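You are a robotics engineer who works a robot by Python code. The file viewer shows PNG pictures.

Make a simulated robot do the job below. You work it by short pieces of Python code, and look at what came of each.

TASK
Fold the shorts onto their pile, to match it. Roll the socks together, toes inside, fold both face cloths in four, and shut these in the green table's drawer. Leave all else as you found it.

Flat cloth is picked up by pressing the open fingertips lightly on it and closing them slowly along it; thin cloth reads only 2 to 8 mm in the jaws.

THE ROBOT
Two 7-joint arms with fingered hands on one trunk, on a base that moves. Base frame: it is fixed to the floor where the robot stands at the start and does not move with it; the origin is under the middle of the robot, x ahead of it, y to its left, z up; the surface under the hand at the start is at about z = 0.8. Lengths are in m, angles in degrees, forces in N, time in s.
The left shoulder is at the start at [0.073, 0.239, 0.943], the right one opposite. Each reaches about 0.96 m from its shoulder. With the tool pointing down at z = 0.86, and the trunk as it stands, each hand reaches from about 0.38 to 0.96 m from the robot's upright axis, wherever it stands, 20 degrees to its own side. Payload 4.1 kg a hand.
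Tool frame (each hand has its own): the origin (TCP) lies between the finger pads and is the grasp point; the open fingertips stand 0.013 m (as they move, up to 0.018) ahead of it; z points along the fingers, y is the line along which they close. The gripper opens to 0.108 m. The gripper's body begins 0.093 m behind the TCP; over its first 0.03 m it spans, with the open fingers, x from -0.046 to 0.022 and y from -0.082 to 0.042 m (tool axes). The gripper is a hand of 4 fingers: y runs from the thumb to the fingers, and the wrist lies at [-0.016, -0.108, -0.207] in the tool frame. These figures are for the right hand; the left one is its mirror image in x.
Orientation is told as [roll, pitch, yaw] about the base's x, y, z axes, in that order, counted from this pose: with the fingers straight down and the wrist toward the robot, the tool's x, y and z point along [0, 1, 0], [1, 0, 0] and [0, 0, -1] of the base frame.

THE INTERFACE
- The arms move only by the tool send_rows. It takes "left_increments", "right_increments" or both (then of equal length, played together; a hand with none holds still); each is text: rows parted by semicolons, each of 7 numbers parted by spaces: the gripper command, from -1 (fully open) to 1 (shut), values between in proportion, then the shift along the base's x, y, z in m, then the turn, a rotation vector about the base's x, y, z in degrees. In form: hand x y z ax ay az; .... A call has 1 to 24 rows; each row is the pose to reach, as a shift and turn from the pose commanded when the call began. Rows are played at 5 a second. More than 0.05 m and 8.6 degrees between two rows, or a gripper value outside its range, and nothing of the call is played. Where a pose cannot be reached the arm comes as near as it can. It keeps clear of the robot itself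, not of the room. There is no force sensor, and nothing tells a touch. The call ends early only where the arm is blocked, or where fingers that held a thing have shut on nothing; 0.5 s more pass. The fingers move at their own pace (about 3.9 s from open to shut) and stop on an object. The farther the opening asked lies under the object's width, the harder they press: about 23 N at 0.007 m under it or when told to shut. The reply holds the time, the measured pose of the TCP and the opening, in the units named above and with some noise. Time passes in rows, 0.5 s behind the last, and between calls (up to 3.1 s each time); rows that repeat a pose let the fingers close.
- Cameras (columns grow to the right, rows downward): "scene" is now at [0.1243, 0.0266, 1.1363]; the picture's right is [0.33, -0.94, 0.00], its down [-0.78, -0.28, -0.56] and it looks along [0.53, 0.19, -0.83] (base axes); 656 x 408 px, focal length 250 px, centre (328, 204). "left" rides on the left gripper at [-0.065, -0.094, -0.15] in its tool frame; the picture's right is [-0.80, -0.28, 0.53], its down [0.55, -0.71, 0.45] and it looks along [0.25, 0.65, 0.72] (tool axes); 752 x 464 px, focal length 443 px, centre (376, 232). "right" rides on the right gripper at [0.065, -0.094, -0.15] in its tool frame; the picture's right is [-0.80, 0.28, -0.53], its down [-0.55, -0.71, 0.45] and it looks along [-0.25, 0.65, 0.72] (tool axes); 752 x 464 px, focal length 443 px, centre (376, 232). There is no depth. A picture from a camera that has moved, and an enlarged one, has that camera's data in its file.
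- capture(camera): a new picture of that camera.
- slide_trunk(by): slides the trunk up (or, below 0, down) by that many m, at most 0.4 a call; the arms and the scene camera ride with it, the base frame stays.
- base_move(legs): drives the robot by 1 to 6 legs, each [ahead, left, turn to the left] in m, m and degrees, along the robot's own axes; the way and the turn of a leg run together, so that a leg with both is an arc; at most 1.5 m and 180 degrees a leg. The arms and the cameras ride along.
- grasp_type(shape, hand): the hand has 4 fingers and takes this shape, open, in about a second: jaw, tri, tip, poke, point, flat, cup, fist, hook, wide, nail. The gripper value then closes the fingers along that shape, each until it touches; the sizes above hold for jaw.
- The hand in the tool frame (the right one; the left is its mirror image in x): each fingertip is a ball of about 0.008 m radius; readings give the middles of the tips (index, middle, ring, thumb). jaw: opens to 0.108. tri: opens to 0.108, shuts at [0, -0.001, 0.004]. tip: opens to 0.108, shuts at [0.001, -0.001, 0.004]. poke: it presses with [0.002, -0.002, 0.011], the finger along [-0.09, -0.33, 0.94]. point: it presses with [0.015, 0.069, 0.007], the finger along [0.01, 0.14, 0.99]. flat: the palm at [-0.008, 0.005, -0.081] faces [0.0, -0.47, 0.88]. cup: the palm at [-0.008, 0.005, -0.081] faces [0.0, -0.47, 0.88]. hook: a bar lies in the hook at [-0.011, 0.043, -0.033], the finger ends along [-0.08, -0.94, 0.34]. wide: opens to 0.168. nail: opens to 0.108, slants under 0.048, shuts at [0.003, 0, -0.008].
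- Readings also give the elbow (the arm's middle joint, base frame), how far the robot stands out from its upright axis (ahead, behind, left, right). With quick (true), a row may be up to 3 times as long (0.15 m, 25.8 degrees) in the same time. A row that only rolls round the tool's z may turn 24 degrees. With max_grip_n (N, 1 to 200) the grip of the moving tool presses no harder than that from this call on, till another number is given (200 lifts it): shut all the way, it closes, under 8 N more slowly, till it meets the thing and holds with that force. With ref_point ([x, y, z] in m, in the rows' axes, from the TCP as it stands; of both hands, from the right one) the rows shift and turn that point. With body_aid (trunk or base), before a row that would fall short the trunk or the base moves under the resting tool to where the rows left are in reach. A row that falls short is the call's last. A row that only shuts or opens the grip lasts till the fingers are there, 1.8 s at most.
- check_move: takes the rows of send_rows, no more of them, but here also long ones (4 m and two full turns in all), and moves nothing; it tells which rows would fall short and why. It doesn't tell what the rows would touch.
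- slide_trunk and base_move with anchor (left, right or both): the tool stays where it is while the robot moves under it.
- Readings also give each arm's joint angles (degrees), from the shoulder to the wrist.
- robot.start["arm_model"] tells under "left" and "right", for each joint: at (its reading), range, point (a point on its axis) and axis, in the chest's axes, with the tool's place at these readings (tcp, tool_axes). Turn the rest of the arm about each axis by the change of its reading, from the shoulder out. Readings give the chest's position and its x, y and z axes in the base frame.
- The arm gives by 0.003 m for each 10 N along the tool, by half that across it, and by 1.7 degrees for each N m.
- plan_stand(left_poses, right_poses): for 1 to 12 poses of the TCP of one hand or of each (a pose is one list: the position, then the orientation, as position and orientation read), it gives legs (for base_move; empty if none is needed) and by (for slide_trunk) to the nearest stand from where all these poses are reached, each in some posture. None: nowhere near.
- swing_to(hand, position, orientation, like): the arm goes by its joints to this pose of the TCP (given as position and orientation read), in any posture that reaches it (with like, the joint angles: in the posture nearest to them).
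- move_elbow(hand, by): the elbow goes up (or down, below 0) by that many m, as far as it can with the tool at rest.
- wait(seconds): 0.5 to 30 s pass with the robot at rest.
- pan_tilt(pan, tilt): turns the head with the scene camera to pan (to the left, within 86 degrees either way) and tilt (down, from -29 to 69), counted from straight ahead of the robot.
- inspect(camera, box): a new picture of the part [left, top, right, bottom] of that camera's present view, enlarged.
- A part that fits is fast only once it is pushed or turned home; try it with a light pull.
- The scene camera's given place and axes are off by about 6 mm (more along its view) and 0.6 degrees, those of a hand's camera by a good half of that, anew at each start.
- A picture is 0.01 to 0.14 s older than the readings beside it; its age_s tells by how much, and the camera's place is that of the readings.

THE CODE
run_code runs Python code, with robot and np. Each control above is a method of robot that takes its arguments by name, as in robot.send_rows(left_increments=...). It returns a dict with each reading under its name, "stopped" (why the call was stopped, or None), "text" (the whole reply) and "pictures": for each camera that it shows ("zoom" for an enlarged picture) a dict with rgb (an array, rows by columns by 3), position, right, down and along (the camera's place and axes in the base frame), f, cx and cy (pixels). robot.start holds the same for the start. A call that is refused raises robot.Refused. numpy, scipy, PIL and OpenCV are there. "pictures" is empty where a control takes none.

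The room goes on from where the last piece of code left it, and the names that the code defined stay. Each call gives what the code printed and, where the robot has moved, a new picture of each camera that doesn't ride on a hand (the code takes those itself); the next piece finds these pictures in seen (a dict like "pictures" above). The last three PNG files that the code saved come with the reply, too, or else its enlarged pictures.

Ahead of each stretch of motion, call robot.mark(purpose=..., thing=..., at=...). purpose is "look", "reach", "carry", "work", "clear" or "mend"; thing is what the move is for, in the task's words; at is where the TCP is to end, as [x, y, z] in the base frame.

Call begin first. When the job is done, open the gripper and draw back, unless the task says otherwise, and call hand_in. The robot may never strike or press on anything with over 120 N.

Request:
begin()

```text
The code runs in /workdir/runs/start0.
time_s: 0.0
left_position: [0.4917, 0.49, 0.8614]
left_orientation: [-0.1, 0.0, 0.0]
left_grip_width: 0.1076
left_shape: jaw
left_fingertips: [[-0.0084, 0.0607, 0.0039], [0.0102, 0.0606, 0.0031], [0.0284, 0.0617, -0.0002], [0.0068, -0.0613, 0.0016]]
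left_joint angles: [8.3, 74.5, 23.9, 129.4, 74.5, -94.5, 33.9]
left_elbow: [0.13, 0.61, 0.859]
right_position: [0.5594, -0.0587, 0.8466]
right_orientation: [-0.1, 0.0, -0.1]
right_grip_width: 0.1079
right_shape: jaw
right_fingertips: [[0.0098, 0.0607, 0.0037], [-0.01, 0.062, 0.004], [-0.0276, 0.0617, 0.0], [-0.0073, -0.0611, 0.0024]]
right_joint angles: [88.2, 49.7, -59.0, 112.6, -113.8, 94.8, -102.1]
right_elbow: [0.429, -0.406, 1.023]
trunk travel left (down, up): [-0.449, 0.491]
robot x, y, heading: [-0.0028, 0.0008, 0.0]
stands out: [0.64, 0.29, 0.69, 0.47]
chest position: [0.0032, 0.0015, 0.9425]
chest axes: [[1.0, 0.0, -0.0034], [0.0, 1.0, -0.0014], [0.0034, 0.0014, 1.0]]
head pan, tilt: [19.5, 55.7]
at 0 s; pictures: scene
```

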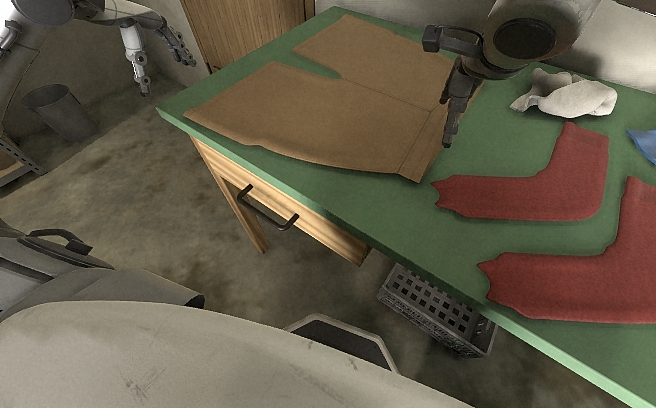

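```python
import json
for k,v in robot.start.items():
    if k not in ('pictures',):
        print(k, ':', v if k!='text' else '')
from PIL import Image
import os
print(os.getcwd())
def save(p,name,scale=1):
    im=Image.fromarray(np.asarray(p['rgb']).astype(np.uint8))
    if scale!=1: im=im.resize((int(im.width*scale),int(im.height*scale)),Image.LANCZOS)
    im.save(name)
r=robot.capture(camera='scene'); p=r['pictures']['scene']; print({k:v for k,v in p.items() if k!='rgb'}); save(p,'s0.png',2)
r=robot.capture(camera='left'); p=r['pictures']['left']; save(p,'l0.png')
r=robot.capture(camera='right'); p=r['pictures']['right']; save(p,'r0.png')
```

```text
stopped : None
text : 
time_s : 0.0
left_position : [0.4917, 0.49, 0.8614]
left_orientation : [-0.1, 0.0, 0.0]
left_grip_width : 0.1076
left_shape : jaw
left_fingertips : [[-0.0084, 0.0607, 0.0039], [0.0102, 0.0606, 0.0031], [0.0284, 0.0617, -0.0002], [0.0068, -0.0613, 0.0016]]
left_joint angles : [8.3, 74.5, 23.9, 129.4, 74.5, -94.5, 33.9]
left_elbow : [0.13, 0.61, 0.859]
right_position : [0.5594, -0.0587, 0.8466]
right_orientation : [-0.1, 0.0, -0.1]
right_grip_width : 0.1079
right_shape : jaw
right_fingertips : [[0.0098, 0.0607, 0.0037], [-0.01, 0.062, 0.004], [-0.0276, 0.0617, 0.0], [-0.0073, -0.0611, 0.0024]]
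right_joint angles : [88.2, 49.7, -59.0, 112.6, -113.8, 94.8, -102.1]
right_elbow : [0.429, -0.406, 1.023]
trunk travel left (down, up) : [-0.449, 0.491]
robot x, y, heading : [-0.0028, 0.0008, 0.0]
stands out : [0.64, 0.29, 0.69, 0.47]
chest position : [0.0032, 0.0015, 0.9425]
chest axes : [[1.0, 0.0, -0.0034], [0.0, 1.0, -0.0014], [0.0034, 0.0014, 1.0]]
head pan, tilt : [19.5, 55.7]
arm_model : {'left': {'at': [8.33, 74.54, 23.87, 129.39, 74.54, -94.51, 33.91], 'range': [[-66.0, 170.0], [-23.0, 147.0], [-147.0, 147.0], [2.0, 144.0], [-164.0, 164.0], [-115.0, 115.0], [-172.0, 172.0]], 'point': [[0.0668, 0.1643, 0.0008], [0.0699, 0.2378, 0.0011], [0.079, 0.3484, -0.0287], [0.1271, 0.6085, -0.082], [0.2106, 0.5745, -0.0184], [0.3764, 0.5034, 0.1302], [0.4097, 0.5035, 0.0865]], 'axis': [[0.001, -0.9549, -0.2969], [0.989, -0.043, 0.1417], [-0.079, -0.9625, 0.2595], [0.5147, -0.2623, -0.8163], [-0.6097, 0.5574, -0.5635], [-0.4439, -0.8291, -0.3399], [-0.6068, -0.001, 0.7949]], 'slides': [False, False, False, False, False, False, False], 'tcp': [0.4859, 0.4875, -0.0761], 'tool_axes': [[0.0005, 1.0, 0.0016], [1.0, -0.0005, 0.0062], [0.0062, 0.0016, -1.0]]}, 'right': {'at': [88.24, 49.74, -58.97, 112.57, -113.75, 94.81, -102.11], 'range': [[-66.0, 170.0], [-23.0, 147.0], [-147.0, 147.0], [2.0, 144.0], [-164.0, 164.0], [-115.0, 115.0], [-172.0, 172.0]], 'point': [[0.0668, -0.167, 0.0003], [0.0885, -0.2344, 0.0204], [0.1852, -0.2944, 0.0361], [0.4259, -0.4078, 0.0811], [0.4684, -0.31, 0.1089], [0.4439, -0.0776, 0.1141], [0.4773, -0.0776, 0.0704]], 'axis': [[-0.001, -0.9558, 0.2941], [-0.0274, -0.294, -0.9554], [0.842, -0.5219, 0.1364], [-0.2542, -0.1609, 0.9537], [0.1161, 0.9739, 0.1952], [-0.7764, 0.2116, -0.5936], [0.6075, 0.0006, -0.7943]], 'slides': [False, False, False, False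, False, False, False], 'tcp': [0.5536, -0.0612, -0.0921], 'tool_axes': [[0.0011, 1.0, 0.0017], [1.0, -0.0011, 0.0071], [0.0071, 0.0016, -1.0]]}}
/workdir/runs/start0
{'position': array([0.1243, 0.0266, 1.1363]), 'right': array([ 3.336e-01, -9.427e-01,  2.000e-04]), 'down': array([-0.7804, -0.2763, -0.5609]), 'along': array([ 0.5288,  0.1869, -0.8279]), 'f': 250.0, 'cx': 328.0, 'cy': 204.0, 'age_s': 0.103}
at 0 s; pictures: s0.png, l0.png, r0.png
```

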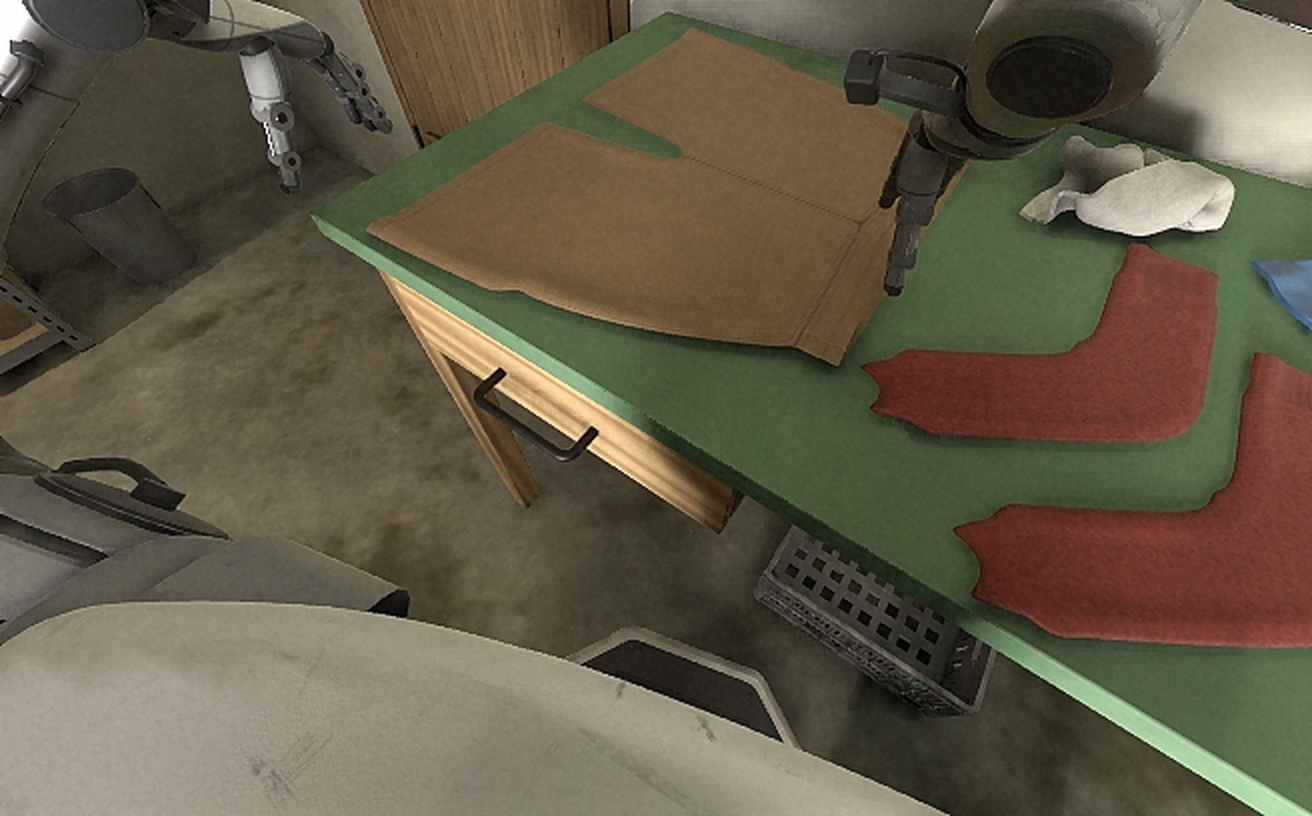

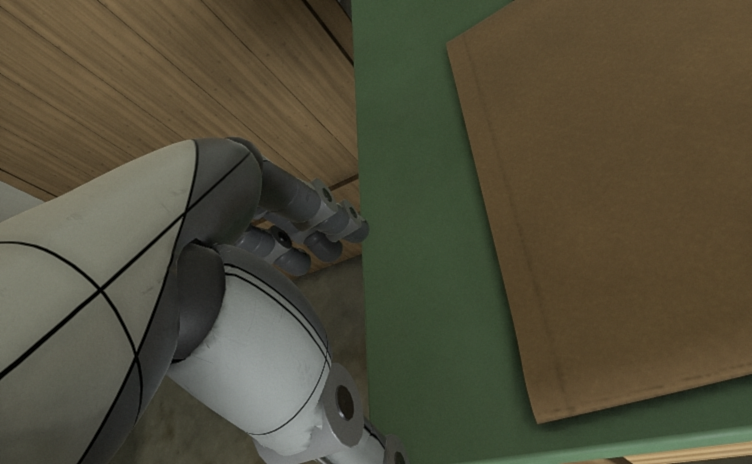

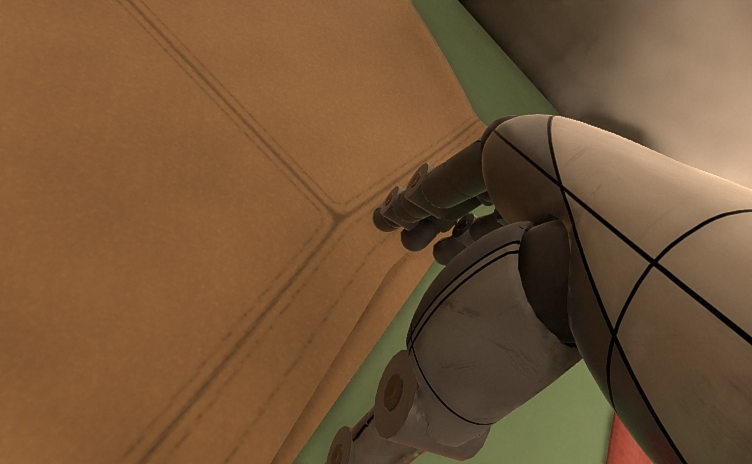

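```python
P0=robot.capture(camera='scene')['pictures']['scene']
L0=robot.capture(camera='left')['pictures']['left']
R0=robot.capture(camera='right')['pictures']['right']
robot.mark(purpose='look',thing='the table and the pile',at=[0.5594,-0.0587,0.8466])
r=robot.pan_tilt(pan=-40,tilt=42)
print(r['text'])
P1=robot.capture(camera='scene')['pictures']['scene']; save(P1,'s1.png',2)
```

```text
time_s: 1.7
left_position: [0.4918, 0.4905, 0.8611]
left_orientation: [-0.1, 0.1, 0.0]
left_grip_width: 0.1076
left_shape: jaw
left_fingertips: [[-0.0084, 0.0607, 0.0039], [0.0102, 0.0606, 0.0031], [0.0284, 0.0617, -0.0002], [0.0068, -0.0613, 0.0016]]
left_joint angles: [8.3, 74.5, 23.9, 129.3, 74.6, -94.5, 33.8]
left_elbow: [0.13, 0.61, 0.859]
right_position: [0.5597, -0.0591, 0.8468]
right_orientation: [-0.1, 0.0, -0.1]
right_grip_width: 0.1079
right_shape: jaw
right_fingertips: [[0.0098, 0.0607, 0.0037], [-0.01, 0.062, 0.004], [-0.0276, 0.0617, 0.0], [-0.0073, -0.0611, 0.0024]]
right_joint angles: [88.3, 49.8, -59.0, 112.5, -113.7, 94.8, -102.2]
right_elbow: [0.429, -0.406, 1.023]
trunk travel left (down, up): [-0.449, 0.491]
robot x, y, heading: [-0.0028, 0.0008, 0.0]
stands out: [0.64, 0.29, 0.69, 0.47]
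chest position: [0.0032, 0.0014, 0.9425]
chest axes: [[1.0, 0.0, -0.0034], [0.0, 1.0, -0.0014], [0.0034, 0.0014, 1.0]]
head pan, tilt: [-39.9, 42.0]
at 2 s; pictures: scene, s1.png
```

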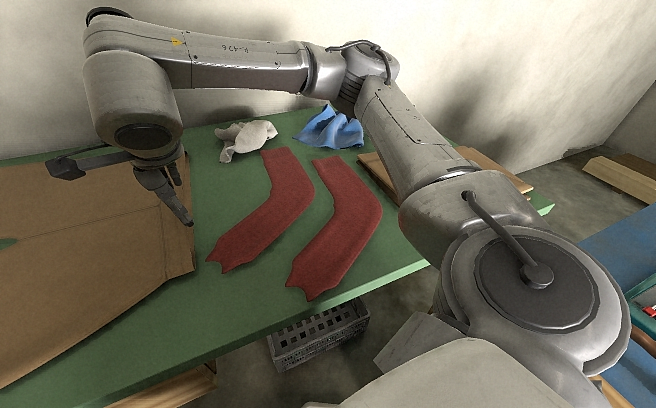

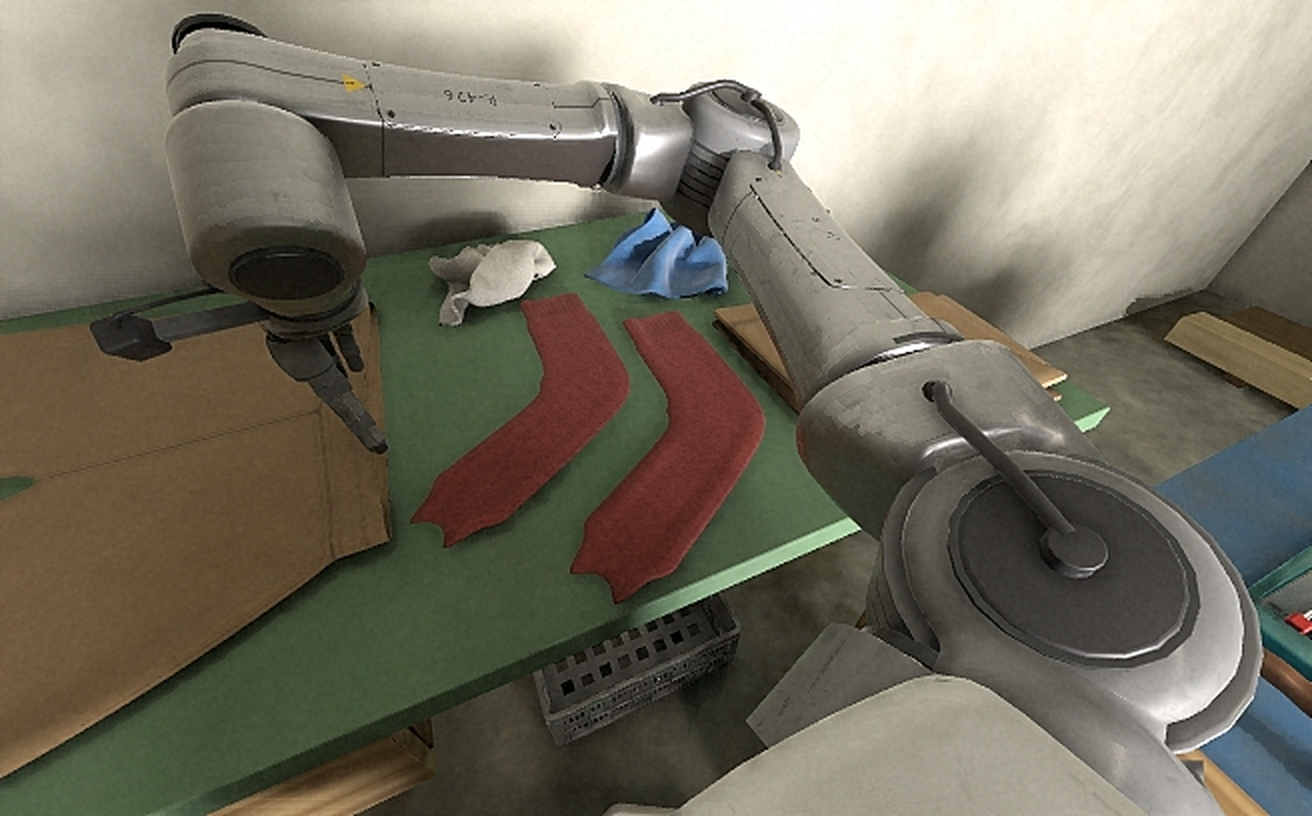

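```python
def ray(p,u,v):
    d=np.array(p['along'])+np.array(p['right'])*(u-p['cx'])/p['f']+np.array(p['down'])*(v-p['cy'])/p['f']
    return np.array(p['position']),d/np.linalg.norm(d)
def onz(p,u,v,z):
    o,d=ray(p,u,v); return o+d*(z-o[2])/d[2]
def proj(p,X):
    d=np.array(X)-np.array(p['position']); a=d@np.array(p['along'])
    return np.array([p['cx']+p['f']*(d@np.array(p['right']))/a,p['cy']+p['f']*(d@np.array(p['down']))/a])
def tri(*obs):
    A=np.zeros((3,3));b=np.zeros(3)
    for p,u,v in obs:
        o,d=ray(p,u,v);M=np.eye(3)-np.outer(d,d);A+=M;b+=M@o
    X=np.linalg.solve(A,b)
    return X,[np.round(proj(p,X)-[u,v],1) for p,u,v in obs]
np.set_printoptions(precision=4,suppress=True)
print('near-left leg corner',tri((P0,184,116),(L0,538,423)))
print('inner leg corner',tri((P0,272,61),(L0,447,43)))
print('waist centre',tri((P0,430,111),(R0,337,217),(P1,160,205)))
print('waist corner',tri((P0,419,183),(P1,195,270)))
z=robot.inspect(camera='scene',box=[340,120,580,240])['pictures']['zoom']; save(z,'z1.png')
print({k:v for k,v in z.items() if k!='rgb'}, z['rgb'].shape)
z2=robot.inspect(camera='scene',box=[200,90,380,180])['pictures']['zoom']; save(z2,'z2.png')
z3=robot.inspect(camera='scene',box=[180,130,400,310])['pictures']['zoom']; save(z3,'z3.png')
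```

```text
near-left leg corner (array([0.4436, 0.4603, 0.806 ]), [array([-0.4,  0.2]), array([ 0.1, -2.5])])
inner leg corner (array([0.704 , 0.3857, 0.8071]), [array([-0.2,  1. ]), array([-1.4, -3. ])])
waist centre (array([ 0.6296, -0.0304,  0.8094]), [array([3.4, 0.4]), array([-2.2, -4.4]), array([-1.9,  1.7])])
waist corner (array([ 0.4627, -0.0359,  0.7699]), [array([ 0.2, -1. ]), array([0.6, 0.8])])
{'position': array([ 0.1214, -0.0548,  1.1559]), 'right': array([-0.6418, -0.7669,  0.0033]), 'down': array([-0.5156,  0.4283, -0.7421]), 'along': array([ 0.5677, -0.478 , -0.6703]), 'f': 683.3, 'cx': -32.8, 'cy': 269.6, 'age_s': 0.095} (408, 656, 3)
at 2 s; pictures: z1.png, z2.png, z3.png
```

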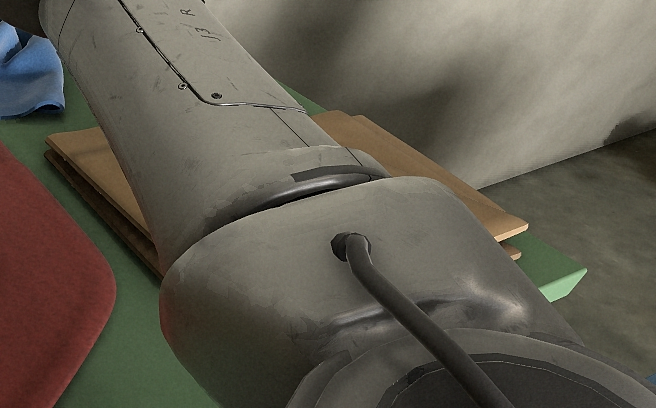

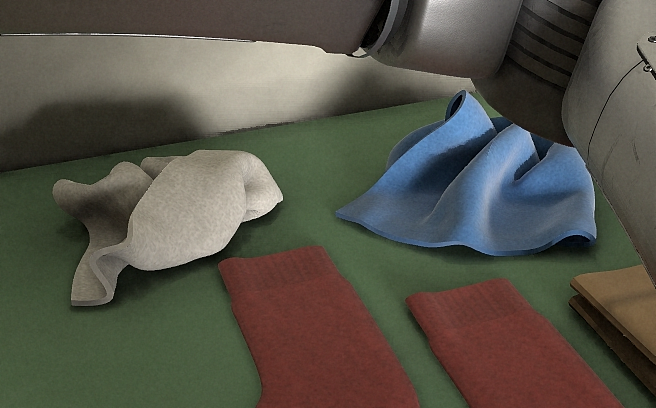

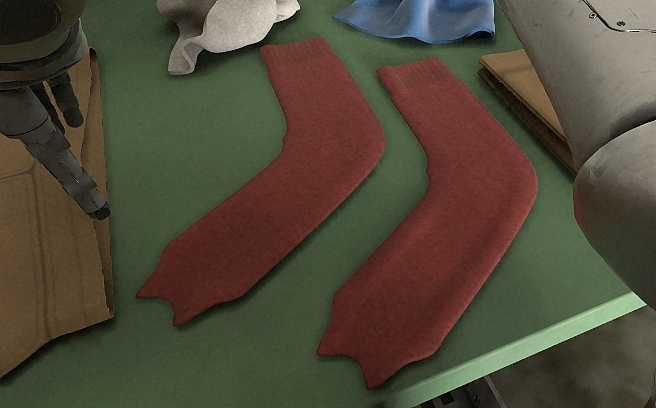

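```python
import cv2
from PIL import ImageDraw
def ortho(ps,z,x0,x1,y0,y1,res=0.001,grid=0.1,name=None):
    # image: up = +x, left = +y
    if isinstance(ps,dict): ps=[ps]
    xs=np.arange(x1,x0,-res); ys=np.arange(y1,y0,-res)
    X,Y=np.meshgrid(xs,ys,indexing='ij')
    out=np.zeros(X.shape+(3,),np.uint8)
    for p in ps:
        d=np.stack([X,Y,np.full_like(X,z)],-1)-np.array(p['position'])
        a=d@np.array(p['along'])
        u=p['cx']+p['f']*(d@np.array(p['right']))/a; v=p['cy']+p['f']*(d@np.array(p['down']))/a
        im=np.asarray(p['rgb']).astype(np.uint8)
        ok=(a>0.01)&(u>=0)&(v>=0)&(u<im.shape[1]-1)&(v<im.shape[0]-1)
        o=cv2.remap(im,(u-0.5).astype(np.float32),(v-0.5).astype(np.float32),cv2.INTER_CUBIC)
        out[ok]=o[ok]
    im=Image.fromarray(out); dr=ImageDraw.Draw(im,'RGBA')
    if grid:
        for gx in np.arange(np.ceil(x0/grid)*grid,x1,grid):
            r=(x1-gx)/res; dr.line([0,r,im.width,r],fill=(255,255,0,70)); dr.text((2,r+1),'%.2f'%gx,fill=(255,255,0,255))
        for gy in np.arange(np.ceil(y0/grid)*grid,y1,grid):
            c=(y1-gy)/res; dr.line([c,0,c,im.height],fill=(255,255,0,70)); dr.text((c+2,2),'%.2f'%gy,fill=(255,255,0,255))
    if name: im.save(name)
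    return im
ortho(P0,0.803,0.2,1.2,-0.6,0.7,name='o0.png')
ortho(P1,0.803,0.1,1.2,-1.1,0.3,name='o1.png');
```

```text
at 2 s; pictures: o0.png, o1.png
```

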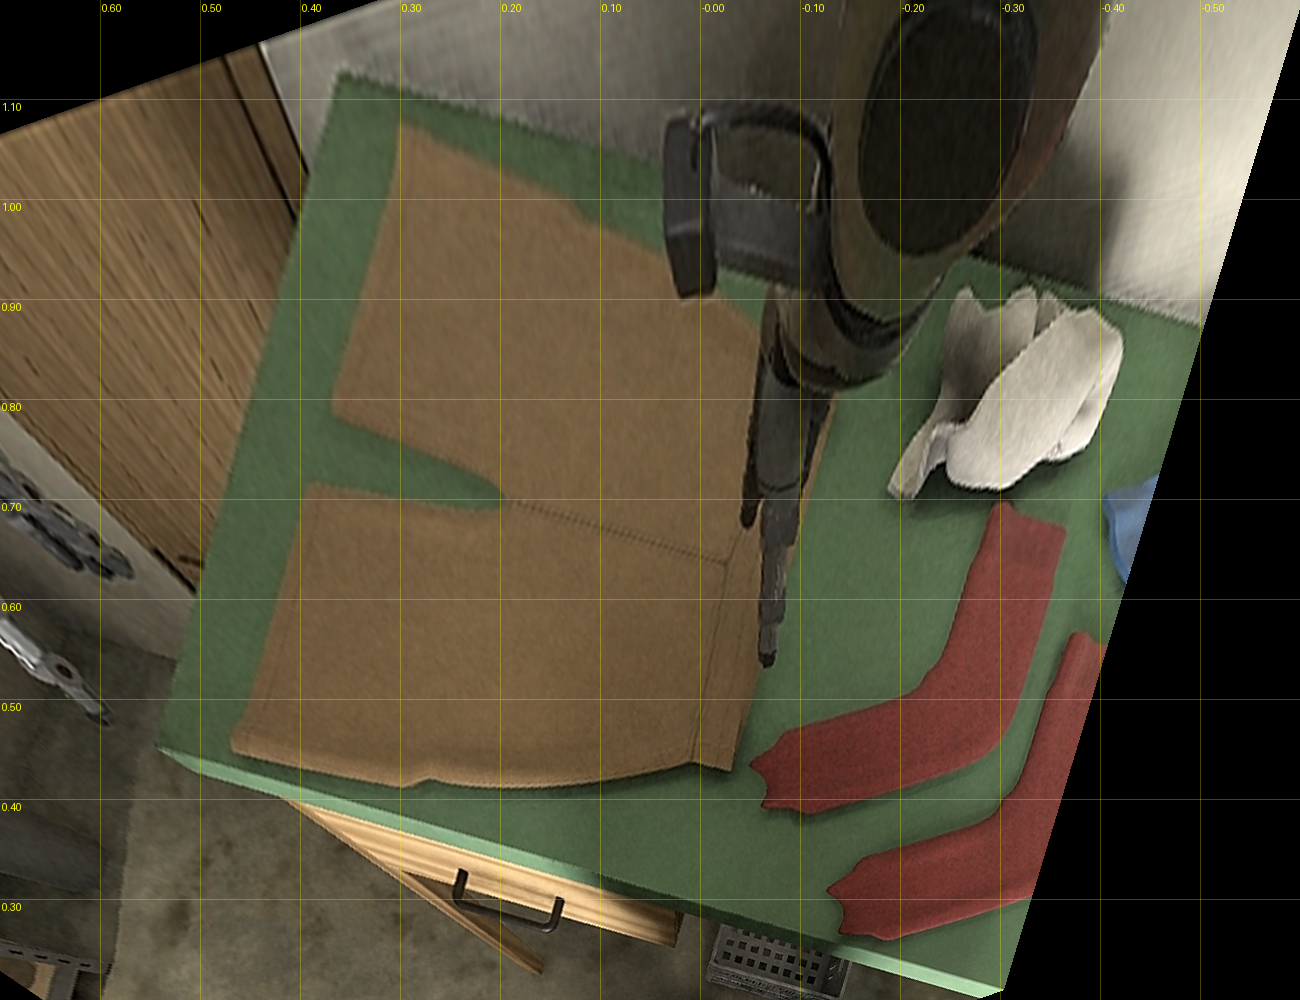

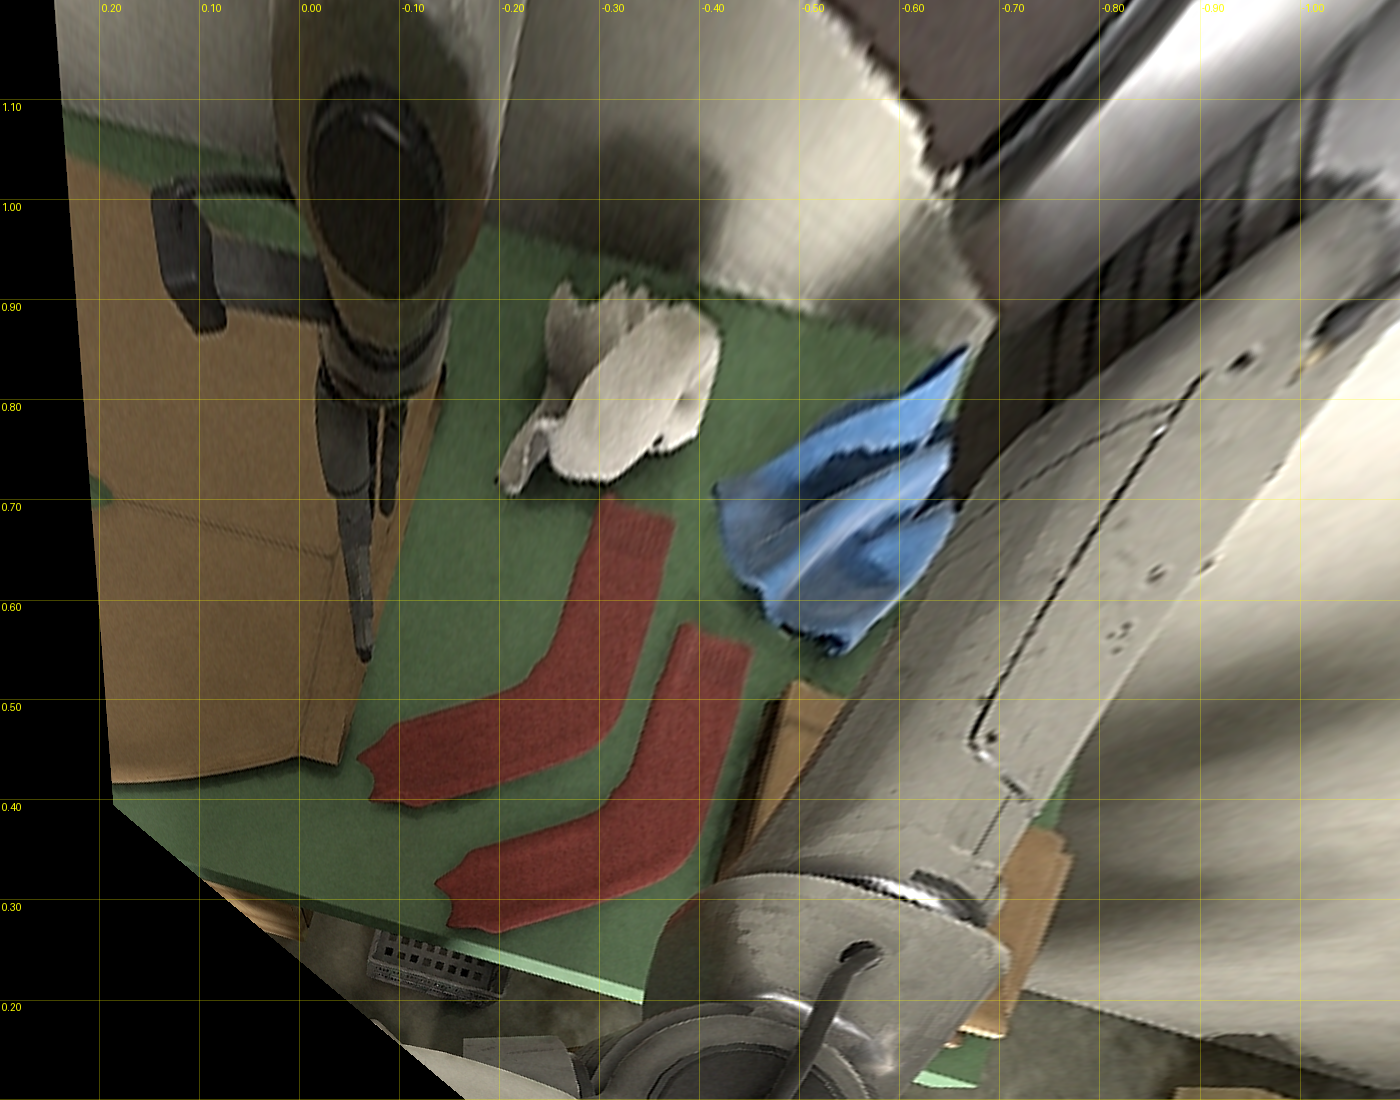

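```python
a=onz(P0,156,108,0.80); b=onz(P0,656,394,0.80); c=onz(P1,426,259,0.80); d=onz(P1,554,204,0.8); e=onz(P0,335,6,0.8); f_=onz(P1,325,105,0.8)
print(a,b,c,d,e,f_)
print(np.degrees(np.arctan2((a-b)[0],(a-b)[1])),np.degrees(np.arctan2((a-d)[0],(a-d)[1])),np.degrees(np.arctan2((e-f_)[0],(e-f_)[1])))
TH=np.radians(-15.8)
U=np.array([np.cos(TH),np.sin(TH),0]);V=np.array([-np.sin(TH),np.cos(TH),0]);Z=np.array([0,0,1.])
def T(X): X=np.array(X); return np.array([X@U,X@V,X[2]])
def W(u,v,z): return u*U+v*V+z*Z
for n,X in zip('abcdef',(a,b,c,d,e,f_)): print(n,T(X))
print('crate floor',T(onz(P0,378,297,0)),T(onz(P0,487,356,0)),T(onz(P1,279,372,0)),T(onz(P1,368,330,0)))
print('base outline z.25',[onz(P0,u,v,0.25) for u,v in [(283,330),(316,313),(378,336),(398,372)]])
print('table leg',T(onz(P0,263,253,0)))
print('blue table z.75',[T(onz(P1,u,v,0.75)) for u,v in [(577,243),(655,203),(655,400)]])
print('handle', [T(onz(P0,u,v,0.73)) for u,v in [(238,198),(284,229),(250,186),(297,216)]])
print('drawer', [T(onz(P0,u,v,0.68)) for u,v in [(360,266),(220,175)]])
```

```text
[0.4531 0.5435 0.8   ] [ 0.2244 -0.3113  0.8   ] [ 0.2081 -0.3475  0.8   ] [ 0.1147 -0.6795  0.8   ] [1.1378 0.3591 0.8   ] [ 0.8584 -0.6583  0.8   ]
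14.975606603704104 15.464884772504218 15.355593313447487
a [0.288  0.6463 0.8   ]
b [ 0.3007 -0.2384  0.8   ]
c [ 0.2948 -0.2777  0.8   ]
d [ 0.2954 -0.6226  0.8   ]
e [0.997  0.6553 0.8   ]
f [ 1.0052 -0.3997  0.8   ]
crate floor [0.4655 0.0404 0.    ] [ 0.5154 -0.4132  0.    ] [0.4724 0.0358 0.    ] [ 0.4664 -0.3679  0.    ]
base outline z.25 [array([0.1845, 0.2   , 0.25  ]), array([0.2669, 0.1189, 0.25  ]), array([ 0.269 , -0.0897,  0.25  ]), array([ 0.1962, -0.1667,  0.25  ])]
table leg [0.3247 0.5953 0.    ]
blue table z.75 [array([ 0.2218, -0.6274,  0.75  ]), array([ 0.22  , -0.9381,  0.75  ]), array([ 0.0216, -0.438 ,  0.75  ])]
handle [array([0.2451, 0.3733, 0.73  ]), array([0.245 , 0.2523, 0.73  ]), array([0.2807, 0.3756, 0.73  ]), array([0.2806, 0.2505, 0.73  ])]
drawer [array([0.2843, 0.107 , 0.68  ]), array([0.2839, 0.4972, 0.68  ])]
at 2 s; pictures: none, as the robot has not moved
```

```python
TH=np.radians(-15.3)
U=np.array([np.cos(TH),np.sin(TH),0]);V=np.array([-np.sin(TH),np.cos(TH),0])
def show(r,keys=('time_s','stopped','left_position','left_orientation','left_grip_width','right_position','right_orientation','right_grip_width','left_joint angles','right_joint angles','left_elbow','right_elbow','robot x, y, heading','chest position')):
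    global LAST
    LAST=r
    for k in keys:
        if k in r: print(k,':',r[k])
robot.mark(purpose='look',thing='the pile of shorts',at=[0.525,-0.204,1.147])
r=robot.slide_trunk(by=0.3)
r=robot.base_move(legs=[[0,0,-15.3]]); show(r)
P2=robot.capture(camera='scene')['pictures']['scene']; save(P2,'s2.png',2)
```

```text
time_s : 7.4
stopped : None
left_position : [0.604, 0.3446, 1.1607]
left_orientation : [-0.2, 0.1, -15.3]
left_grip_width : 0.1076
right_position : [0.5248, -0.2025, 1.1467]
right_orientation : [-0.2, 0.0, -15.3]
right_grip_width : 0.1079
left_joint angles : [8.2, 74.7, 24.0, 129.3, 74.8, -94.5, 33.9]
right_joint angles : [88.4, 49.7, -59.0, 112.5, -113.6, 94.9, -102.1]
left_elbow : [0.286, 0.554, 1.159]
right_elbow : [0.307, -0.505, 1.323]
robot x, y, heading : [-0.001, -0.0021, -15.5]
chest position : [0.0046, 0.0015, 1.2414]
at 7 s; pictures: scene, s2.png
```

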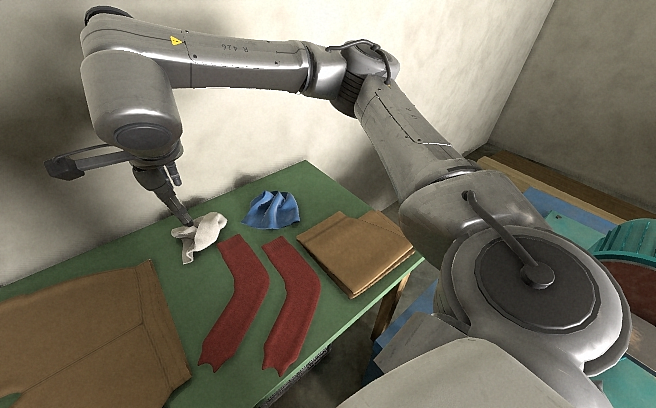

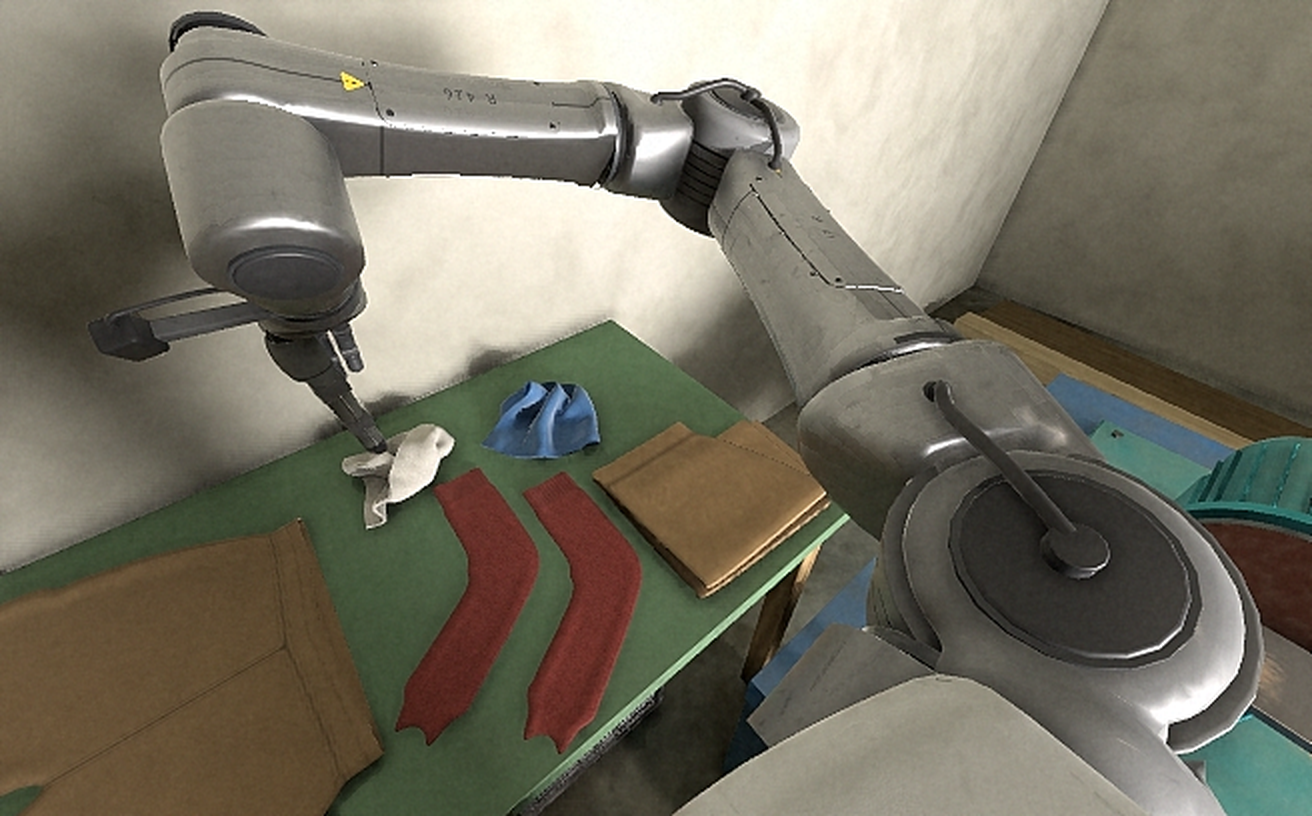

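```python
def orthoT(ps,z,u0,u1,v0,v1,res=0.001,grid=0.05,name=None,gain=1.0):
    if isinstance(ps,dict): ps=[ps]
    qs=[]
    for p in ps:
        q=dict(p)
        for k in ('position','right','down','along'): q[k]=T(p[k])
        if gain!=1: q['rgb']=np.clip(np.asarray(p['rgb']).astype(float)*gain,0,255)
        qs.append(q)
    return ortho(qs,z,u0,u1,v0,v1,res,grid,name)
def zoom(box,cam='scene',name=None,scale=2):
    z=robot.inspect(camera=cam,box=[int(b) for b in box])['pictures']['zoom']
    if name: save(z,name,scale)
    return z
ZP=zoom([285,200,430,305],name='zp.png')
ZP2=zoom([320,245,425,305],name='zp2.png')
orthoT(ZP,0.83,0.25,0.7,-0.7,-0.25,res=0.0005,name='op.png');
```

```text
at 7 s; pictures: zp.png, zp2.png, op.png
```

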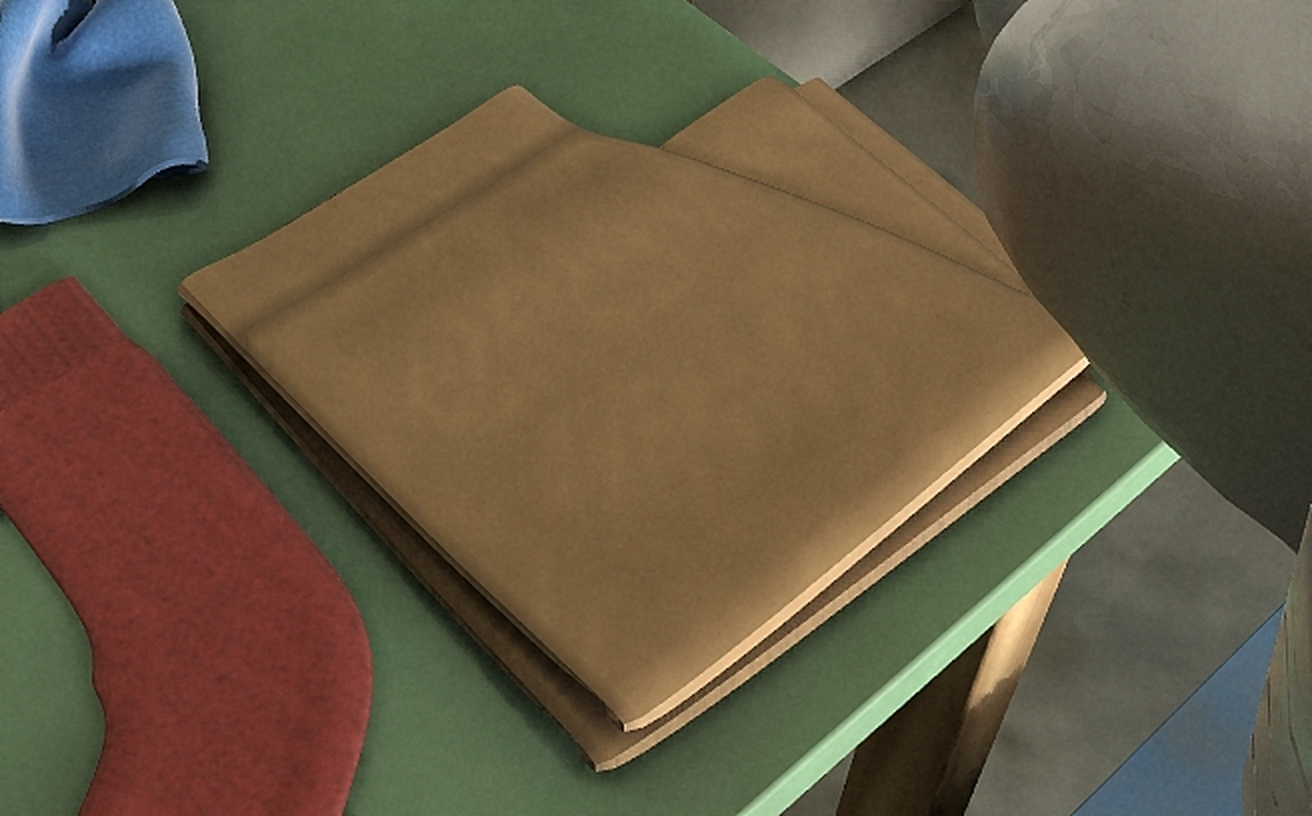

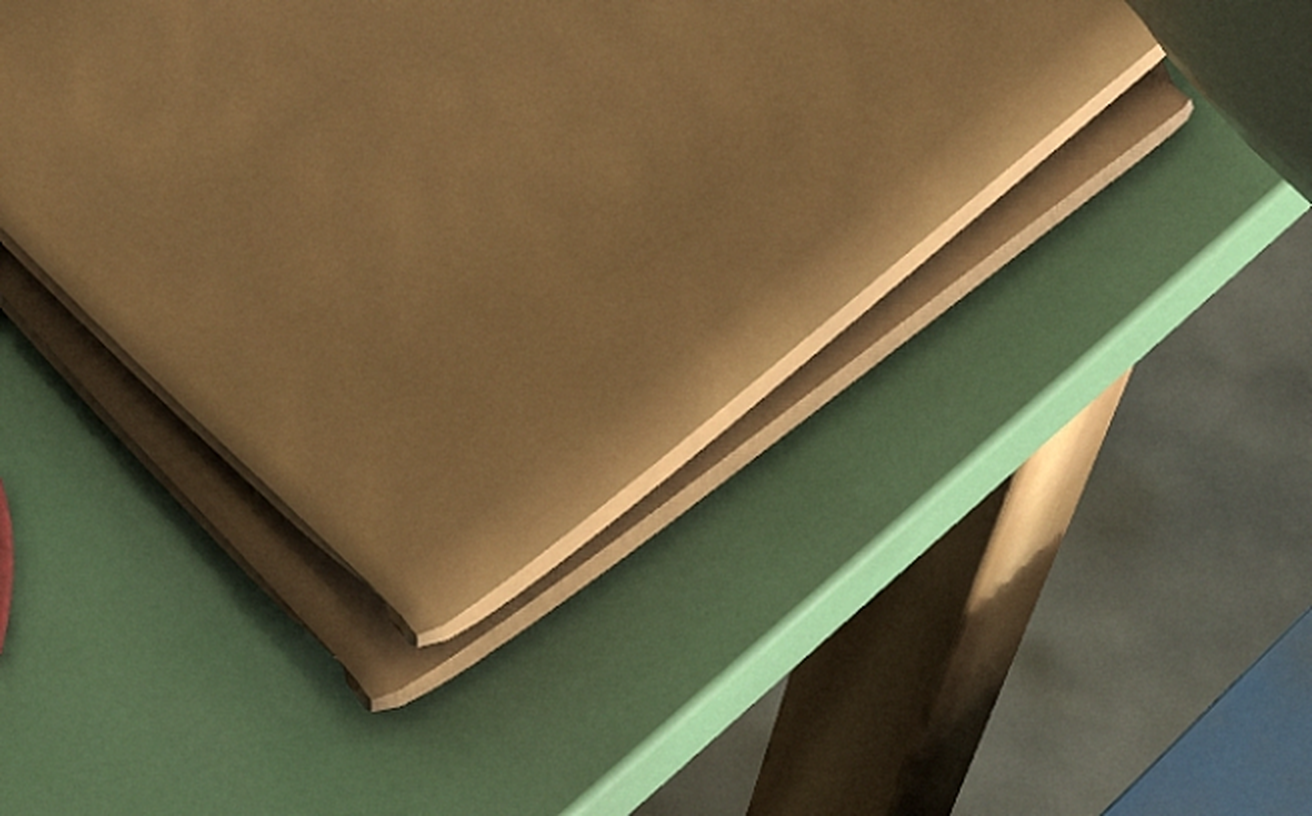

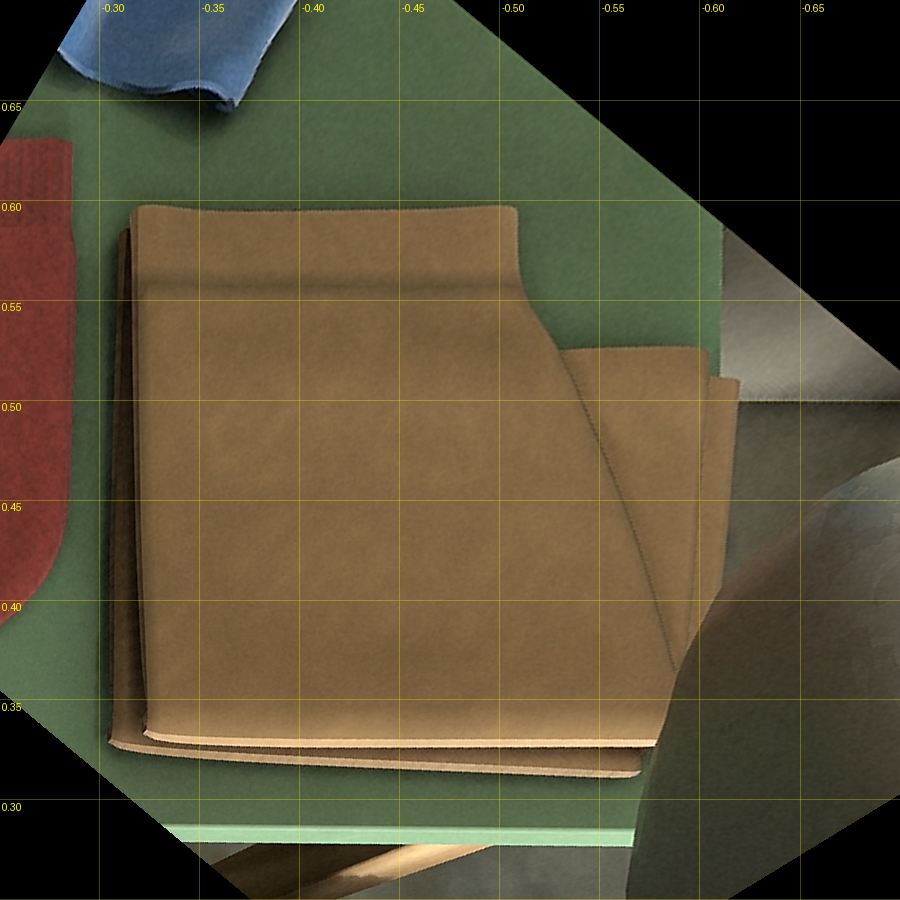

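```python
import time
Z1=z; 
def tT(*o):
    X,e=tri(*o); return T(X),e
print('pile top far-left',tT((Z1,46,138),(ZP,181/2,283/2)))
print('pile low far-left',tT((Z1,44,155),(ZP,181/2,314/2)))
print('pile hem corner top',tT((Z1,335,110),(ZP,768/2,77/2)))
print('pile hem corner low',tT((Z1,362,115),(ZP,818/2,79/2)))
print('pile low near-right',tT((Z1,521,254),(ZP,1106/2,398/2)))
print('sock1 toe',tT((P1,206,260),(P2,198,364)),tT((P1,223,273),(P2,215,372)))
print('sock2 toe',tT((P1,285,285),(P2,262,368)),tT((P1,309,301),(P2,281,376)))
print('waist near',tT((P1,195,270),(P2,191.5,376),(P0,419,183)))
print('table far right',tT((P1,329,103),(P2,305,160)))
# bench edge: planes
def plane(p,a,b):
    o,d1=ray(p,*a);_,d2=ray(p,*b);n=np.cross(d1,d2);return n/np.linalg.norm(n),o
for zz in (0.5,0.6,0.7,0.75,0.8):
    print(zz,'P1',T(onz(P1,577,243,zz)),T(onz(P1,655,203,zz)),'P2',T(onz(P2,374,343,zz)),T(onz(P2,437,281,zz)),T(onz(P2,530,188,zz)),T(onz(P2,383,372,zz)))
orthoT(P2,0.803,0.2,1.1,-0.7,0.3,name='o2.png',grid=0.1);
```

```text
pile top far-left (array([ 0.6065, -0.3226,  0.8184]), [array([1.6, 0.3]), array([-1.7, -0. ])])
pile low far-left (array([ 0.6044, -0.3201,  0.8017]), [array([1. , 0.2]), array([-1.1, -0. ])])
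pile hem corner top (array([ 0.5341, -0.6116,  0.8181]), [array([1.4, 0.5]), array([-1.3, -0.4])])
pile hem corner low (array([ 0.5182, -0.6307,  0.8166]), [array([0.6, 0.2]), array([-0.5, -0.2])])
pile low near-right (array([ 0.3195, -0.5868,  0.8066]), [array([-0.1, -0.1]), array([0.2, 0. ])])
sock1 toe (array([0.451 , 0.0608, 0.7945]), [array([ 1.4, -0.5]), array([-0.9,  0.8])]) (array([0.4085, 0.0365, 0.7992]), [array([ 1.6, -0.6]), array([-1.1,  0.9])])
sock2 toe (array([ 0.3532, -0.0489,  0.7861]), [array([ 1.1, -0.1]), array([-0.7,  0.3])]) (array([ 0.3125, -0.0745,  0.7841]), [array([1. , 0.1]), array([-0.7,  0.2])])
waist near (array([0.4441, 0.0836, 0.7821]), [array([0.9, 1.4]), array([-1.7,  0.6]), array([ 1.7, -0.1])])
table far right (array([ 0.7654, -0.399 ,  0.9387]), [array([ 27.6, -18.7]), array([-19.6,  16.5])])
0.5 P1 [ 0.2685 -1.0041  0.5   ] [ 0.2613 -1.5061  0.5   ] P2 [ 0.2662 -0.3901  0.5   ] [ 0.26   -0.7783  0.5   ] [ 0.2495 -1.7884  0.5   ] [ 0.1878 -0.3473  0.5   ]
0.6 P1 [ 0.2477 -0.8542  0.6   ] [ 0.2415 -1.2797  0.6   ] P2 [ 0.2511 -0.3548  0.6   ] [ 0.2455 -0.7023  0.6   ] [ 0.2362 -1.6067  0.6   ] [ 0.181  -0.3165  0.6   ]
0.7 P1 [ 0.2268 -0.7043  0.7   ] [ 0.2217 -1.0532  0.7   ] P2 [ 0.236  -0.3195  0.7   ] [ 0.2311 -0.6264  0.7   ] [ 0.2228 -1.425   0.7   ] [ 0.1741 -0.2857  0.7   ]
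0.75 P1 [ 0.2163 -0.6293  0.75  ] [ 0.2118 -0.94    0.75  ] P2 [ 0.2285 -0.3019  0.75  ] [ 0.2239 -0.5884  0.75  ] [ 0.2162 -1.3341  0.75  ] [ 0.1706 -0.2703  0.75  ]
0.8 P1 [ 0.2059 -0.5544  0.8   ] [ 0.2019 -0.8268  0.8   ] P2 [ 0.221  -0.2842  0.8   ] [ 0.2167 -0.5505  0.8   ] [ 0.2095 -1.2432  0.8   ] [ 0.1672 -0.2549  0.8   ]
at 7 s; pictures: o2.png
```

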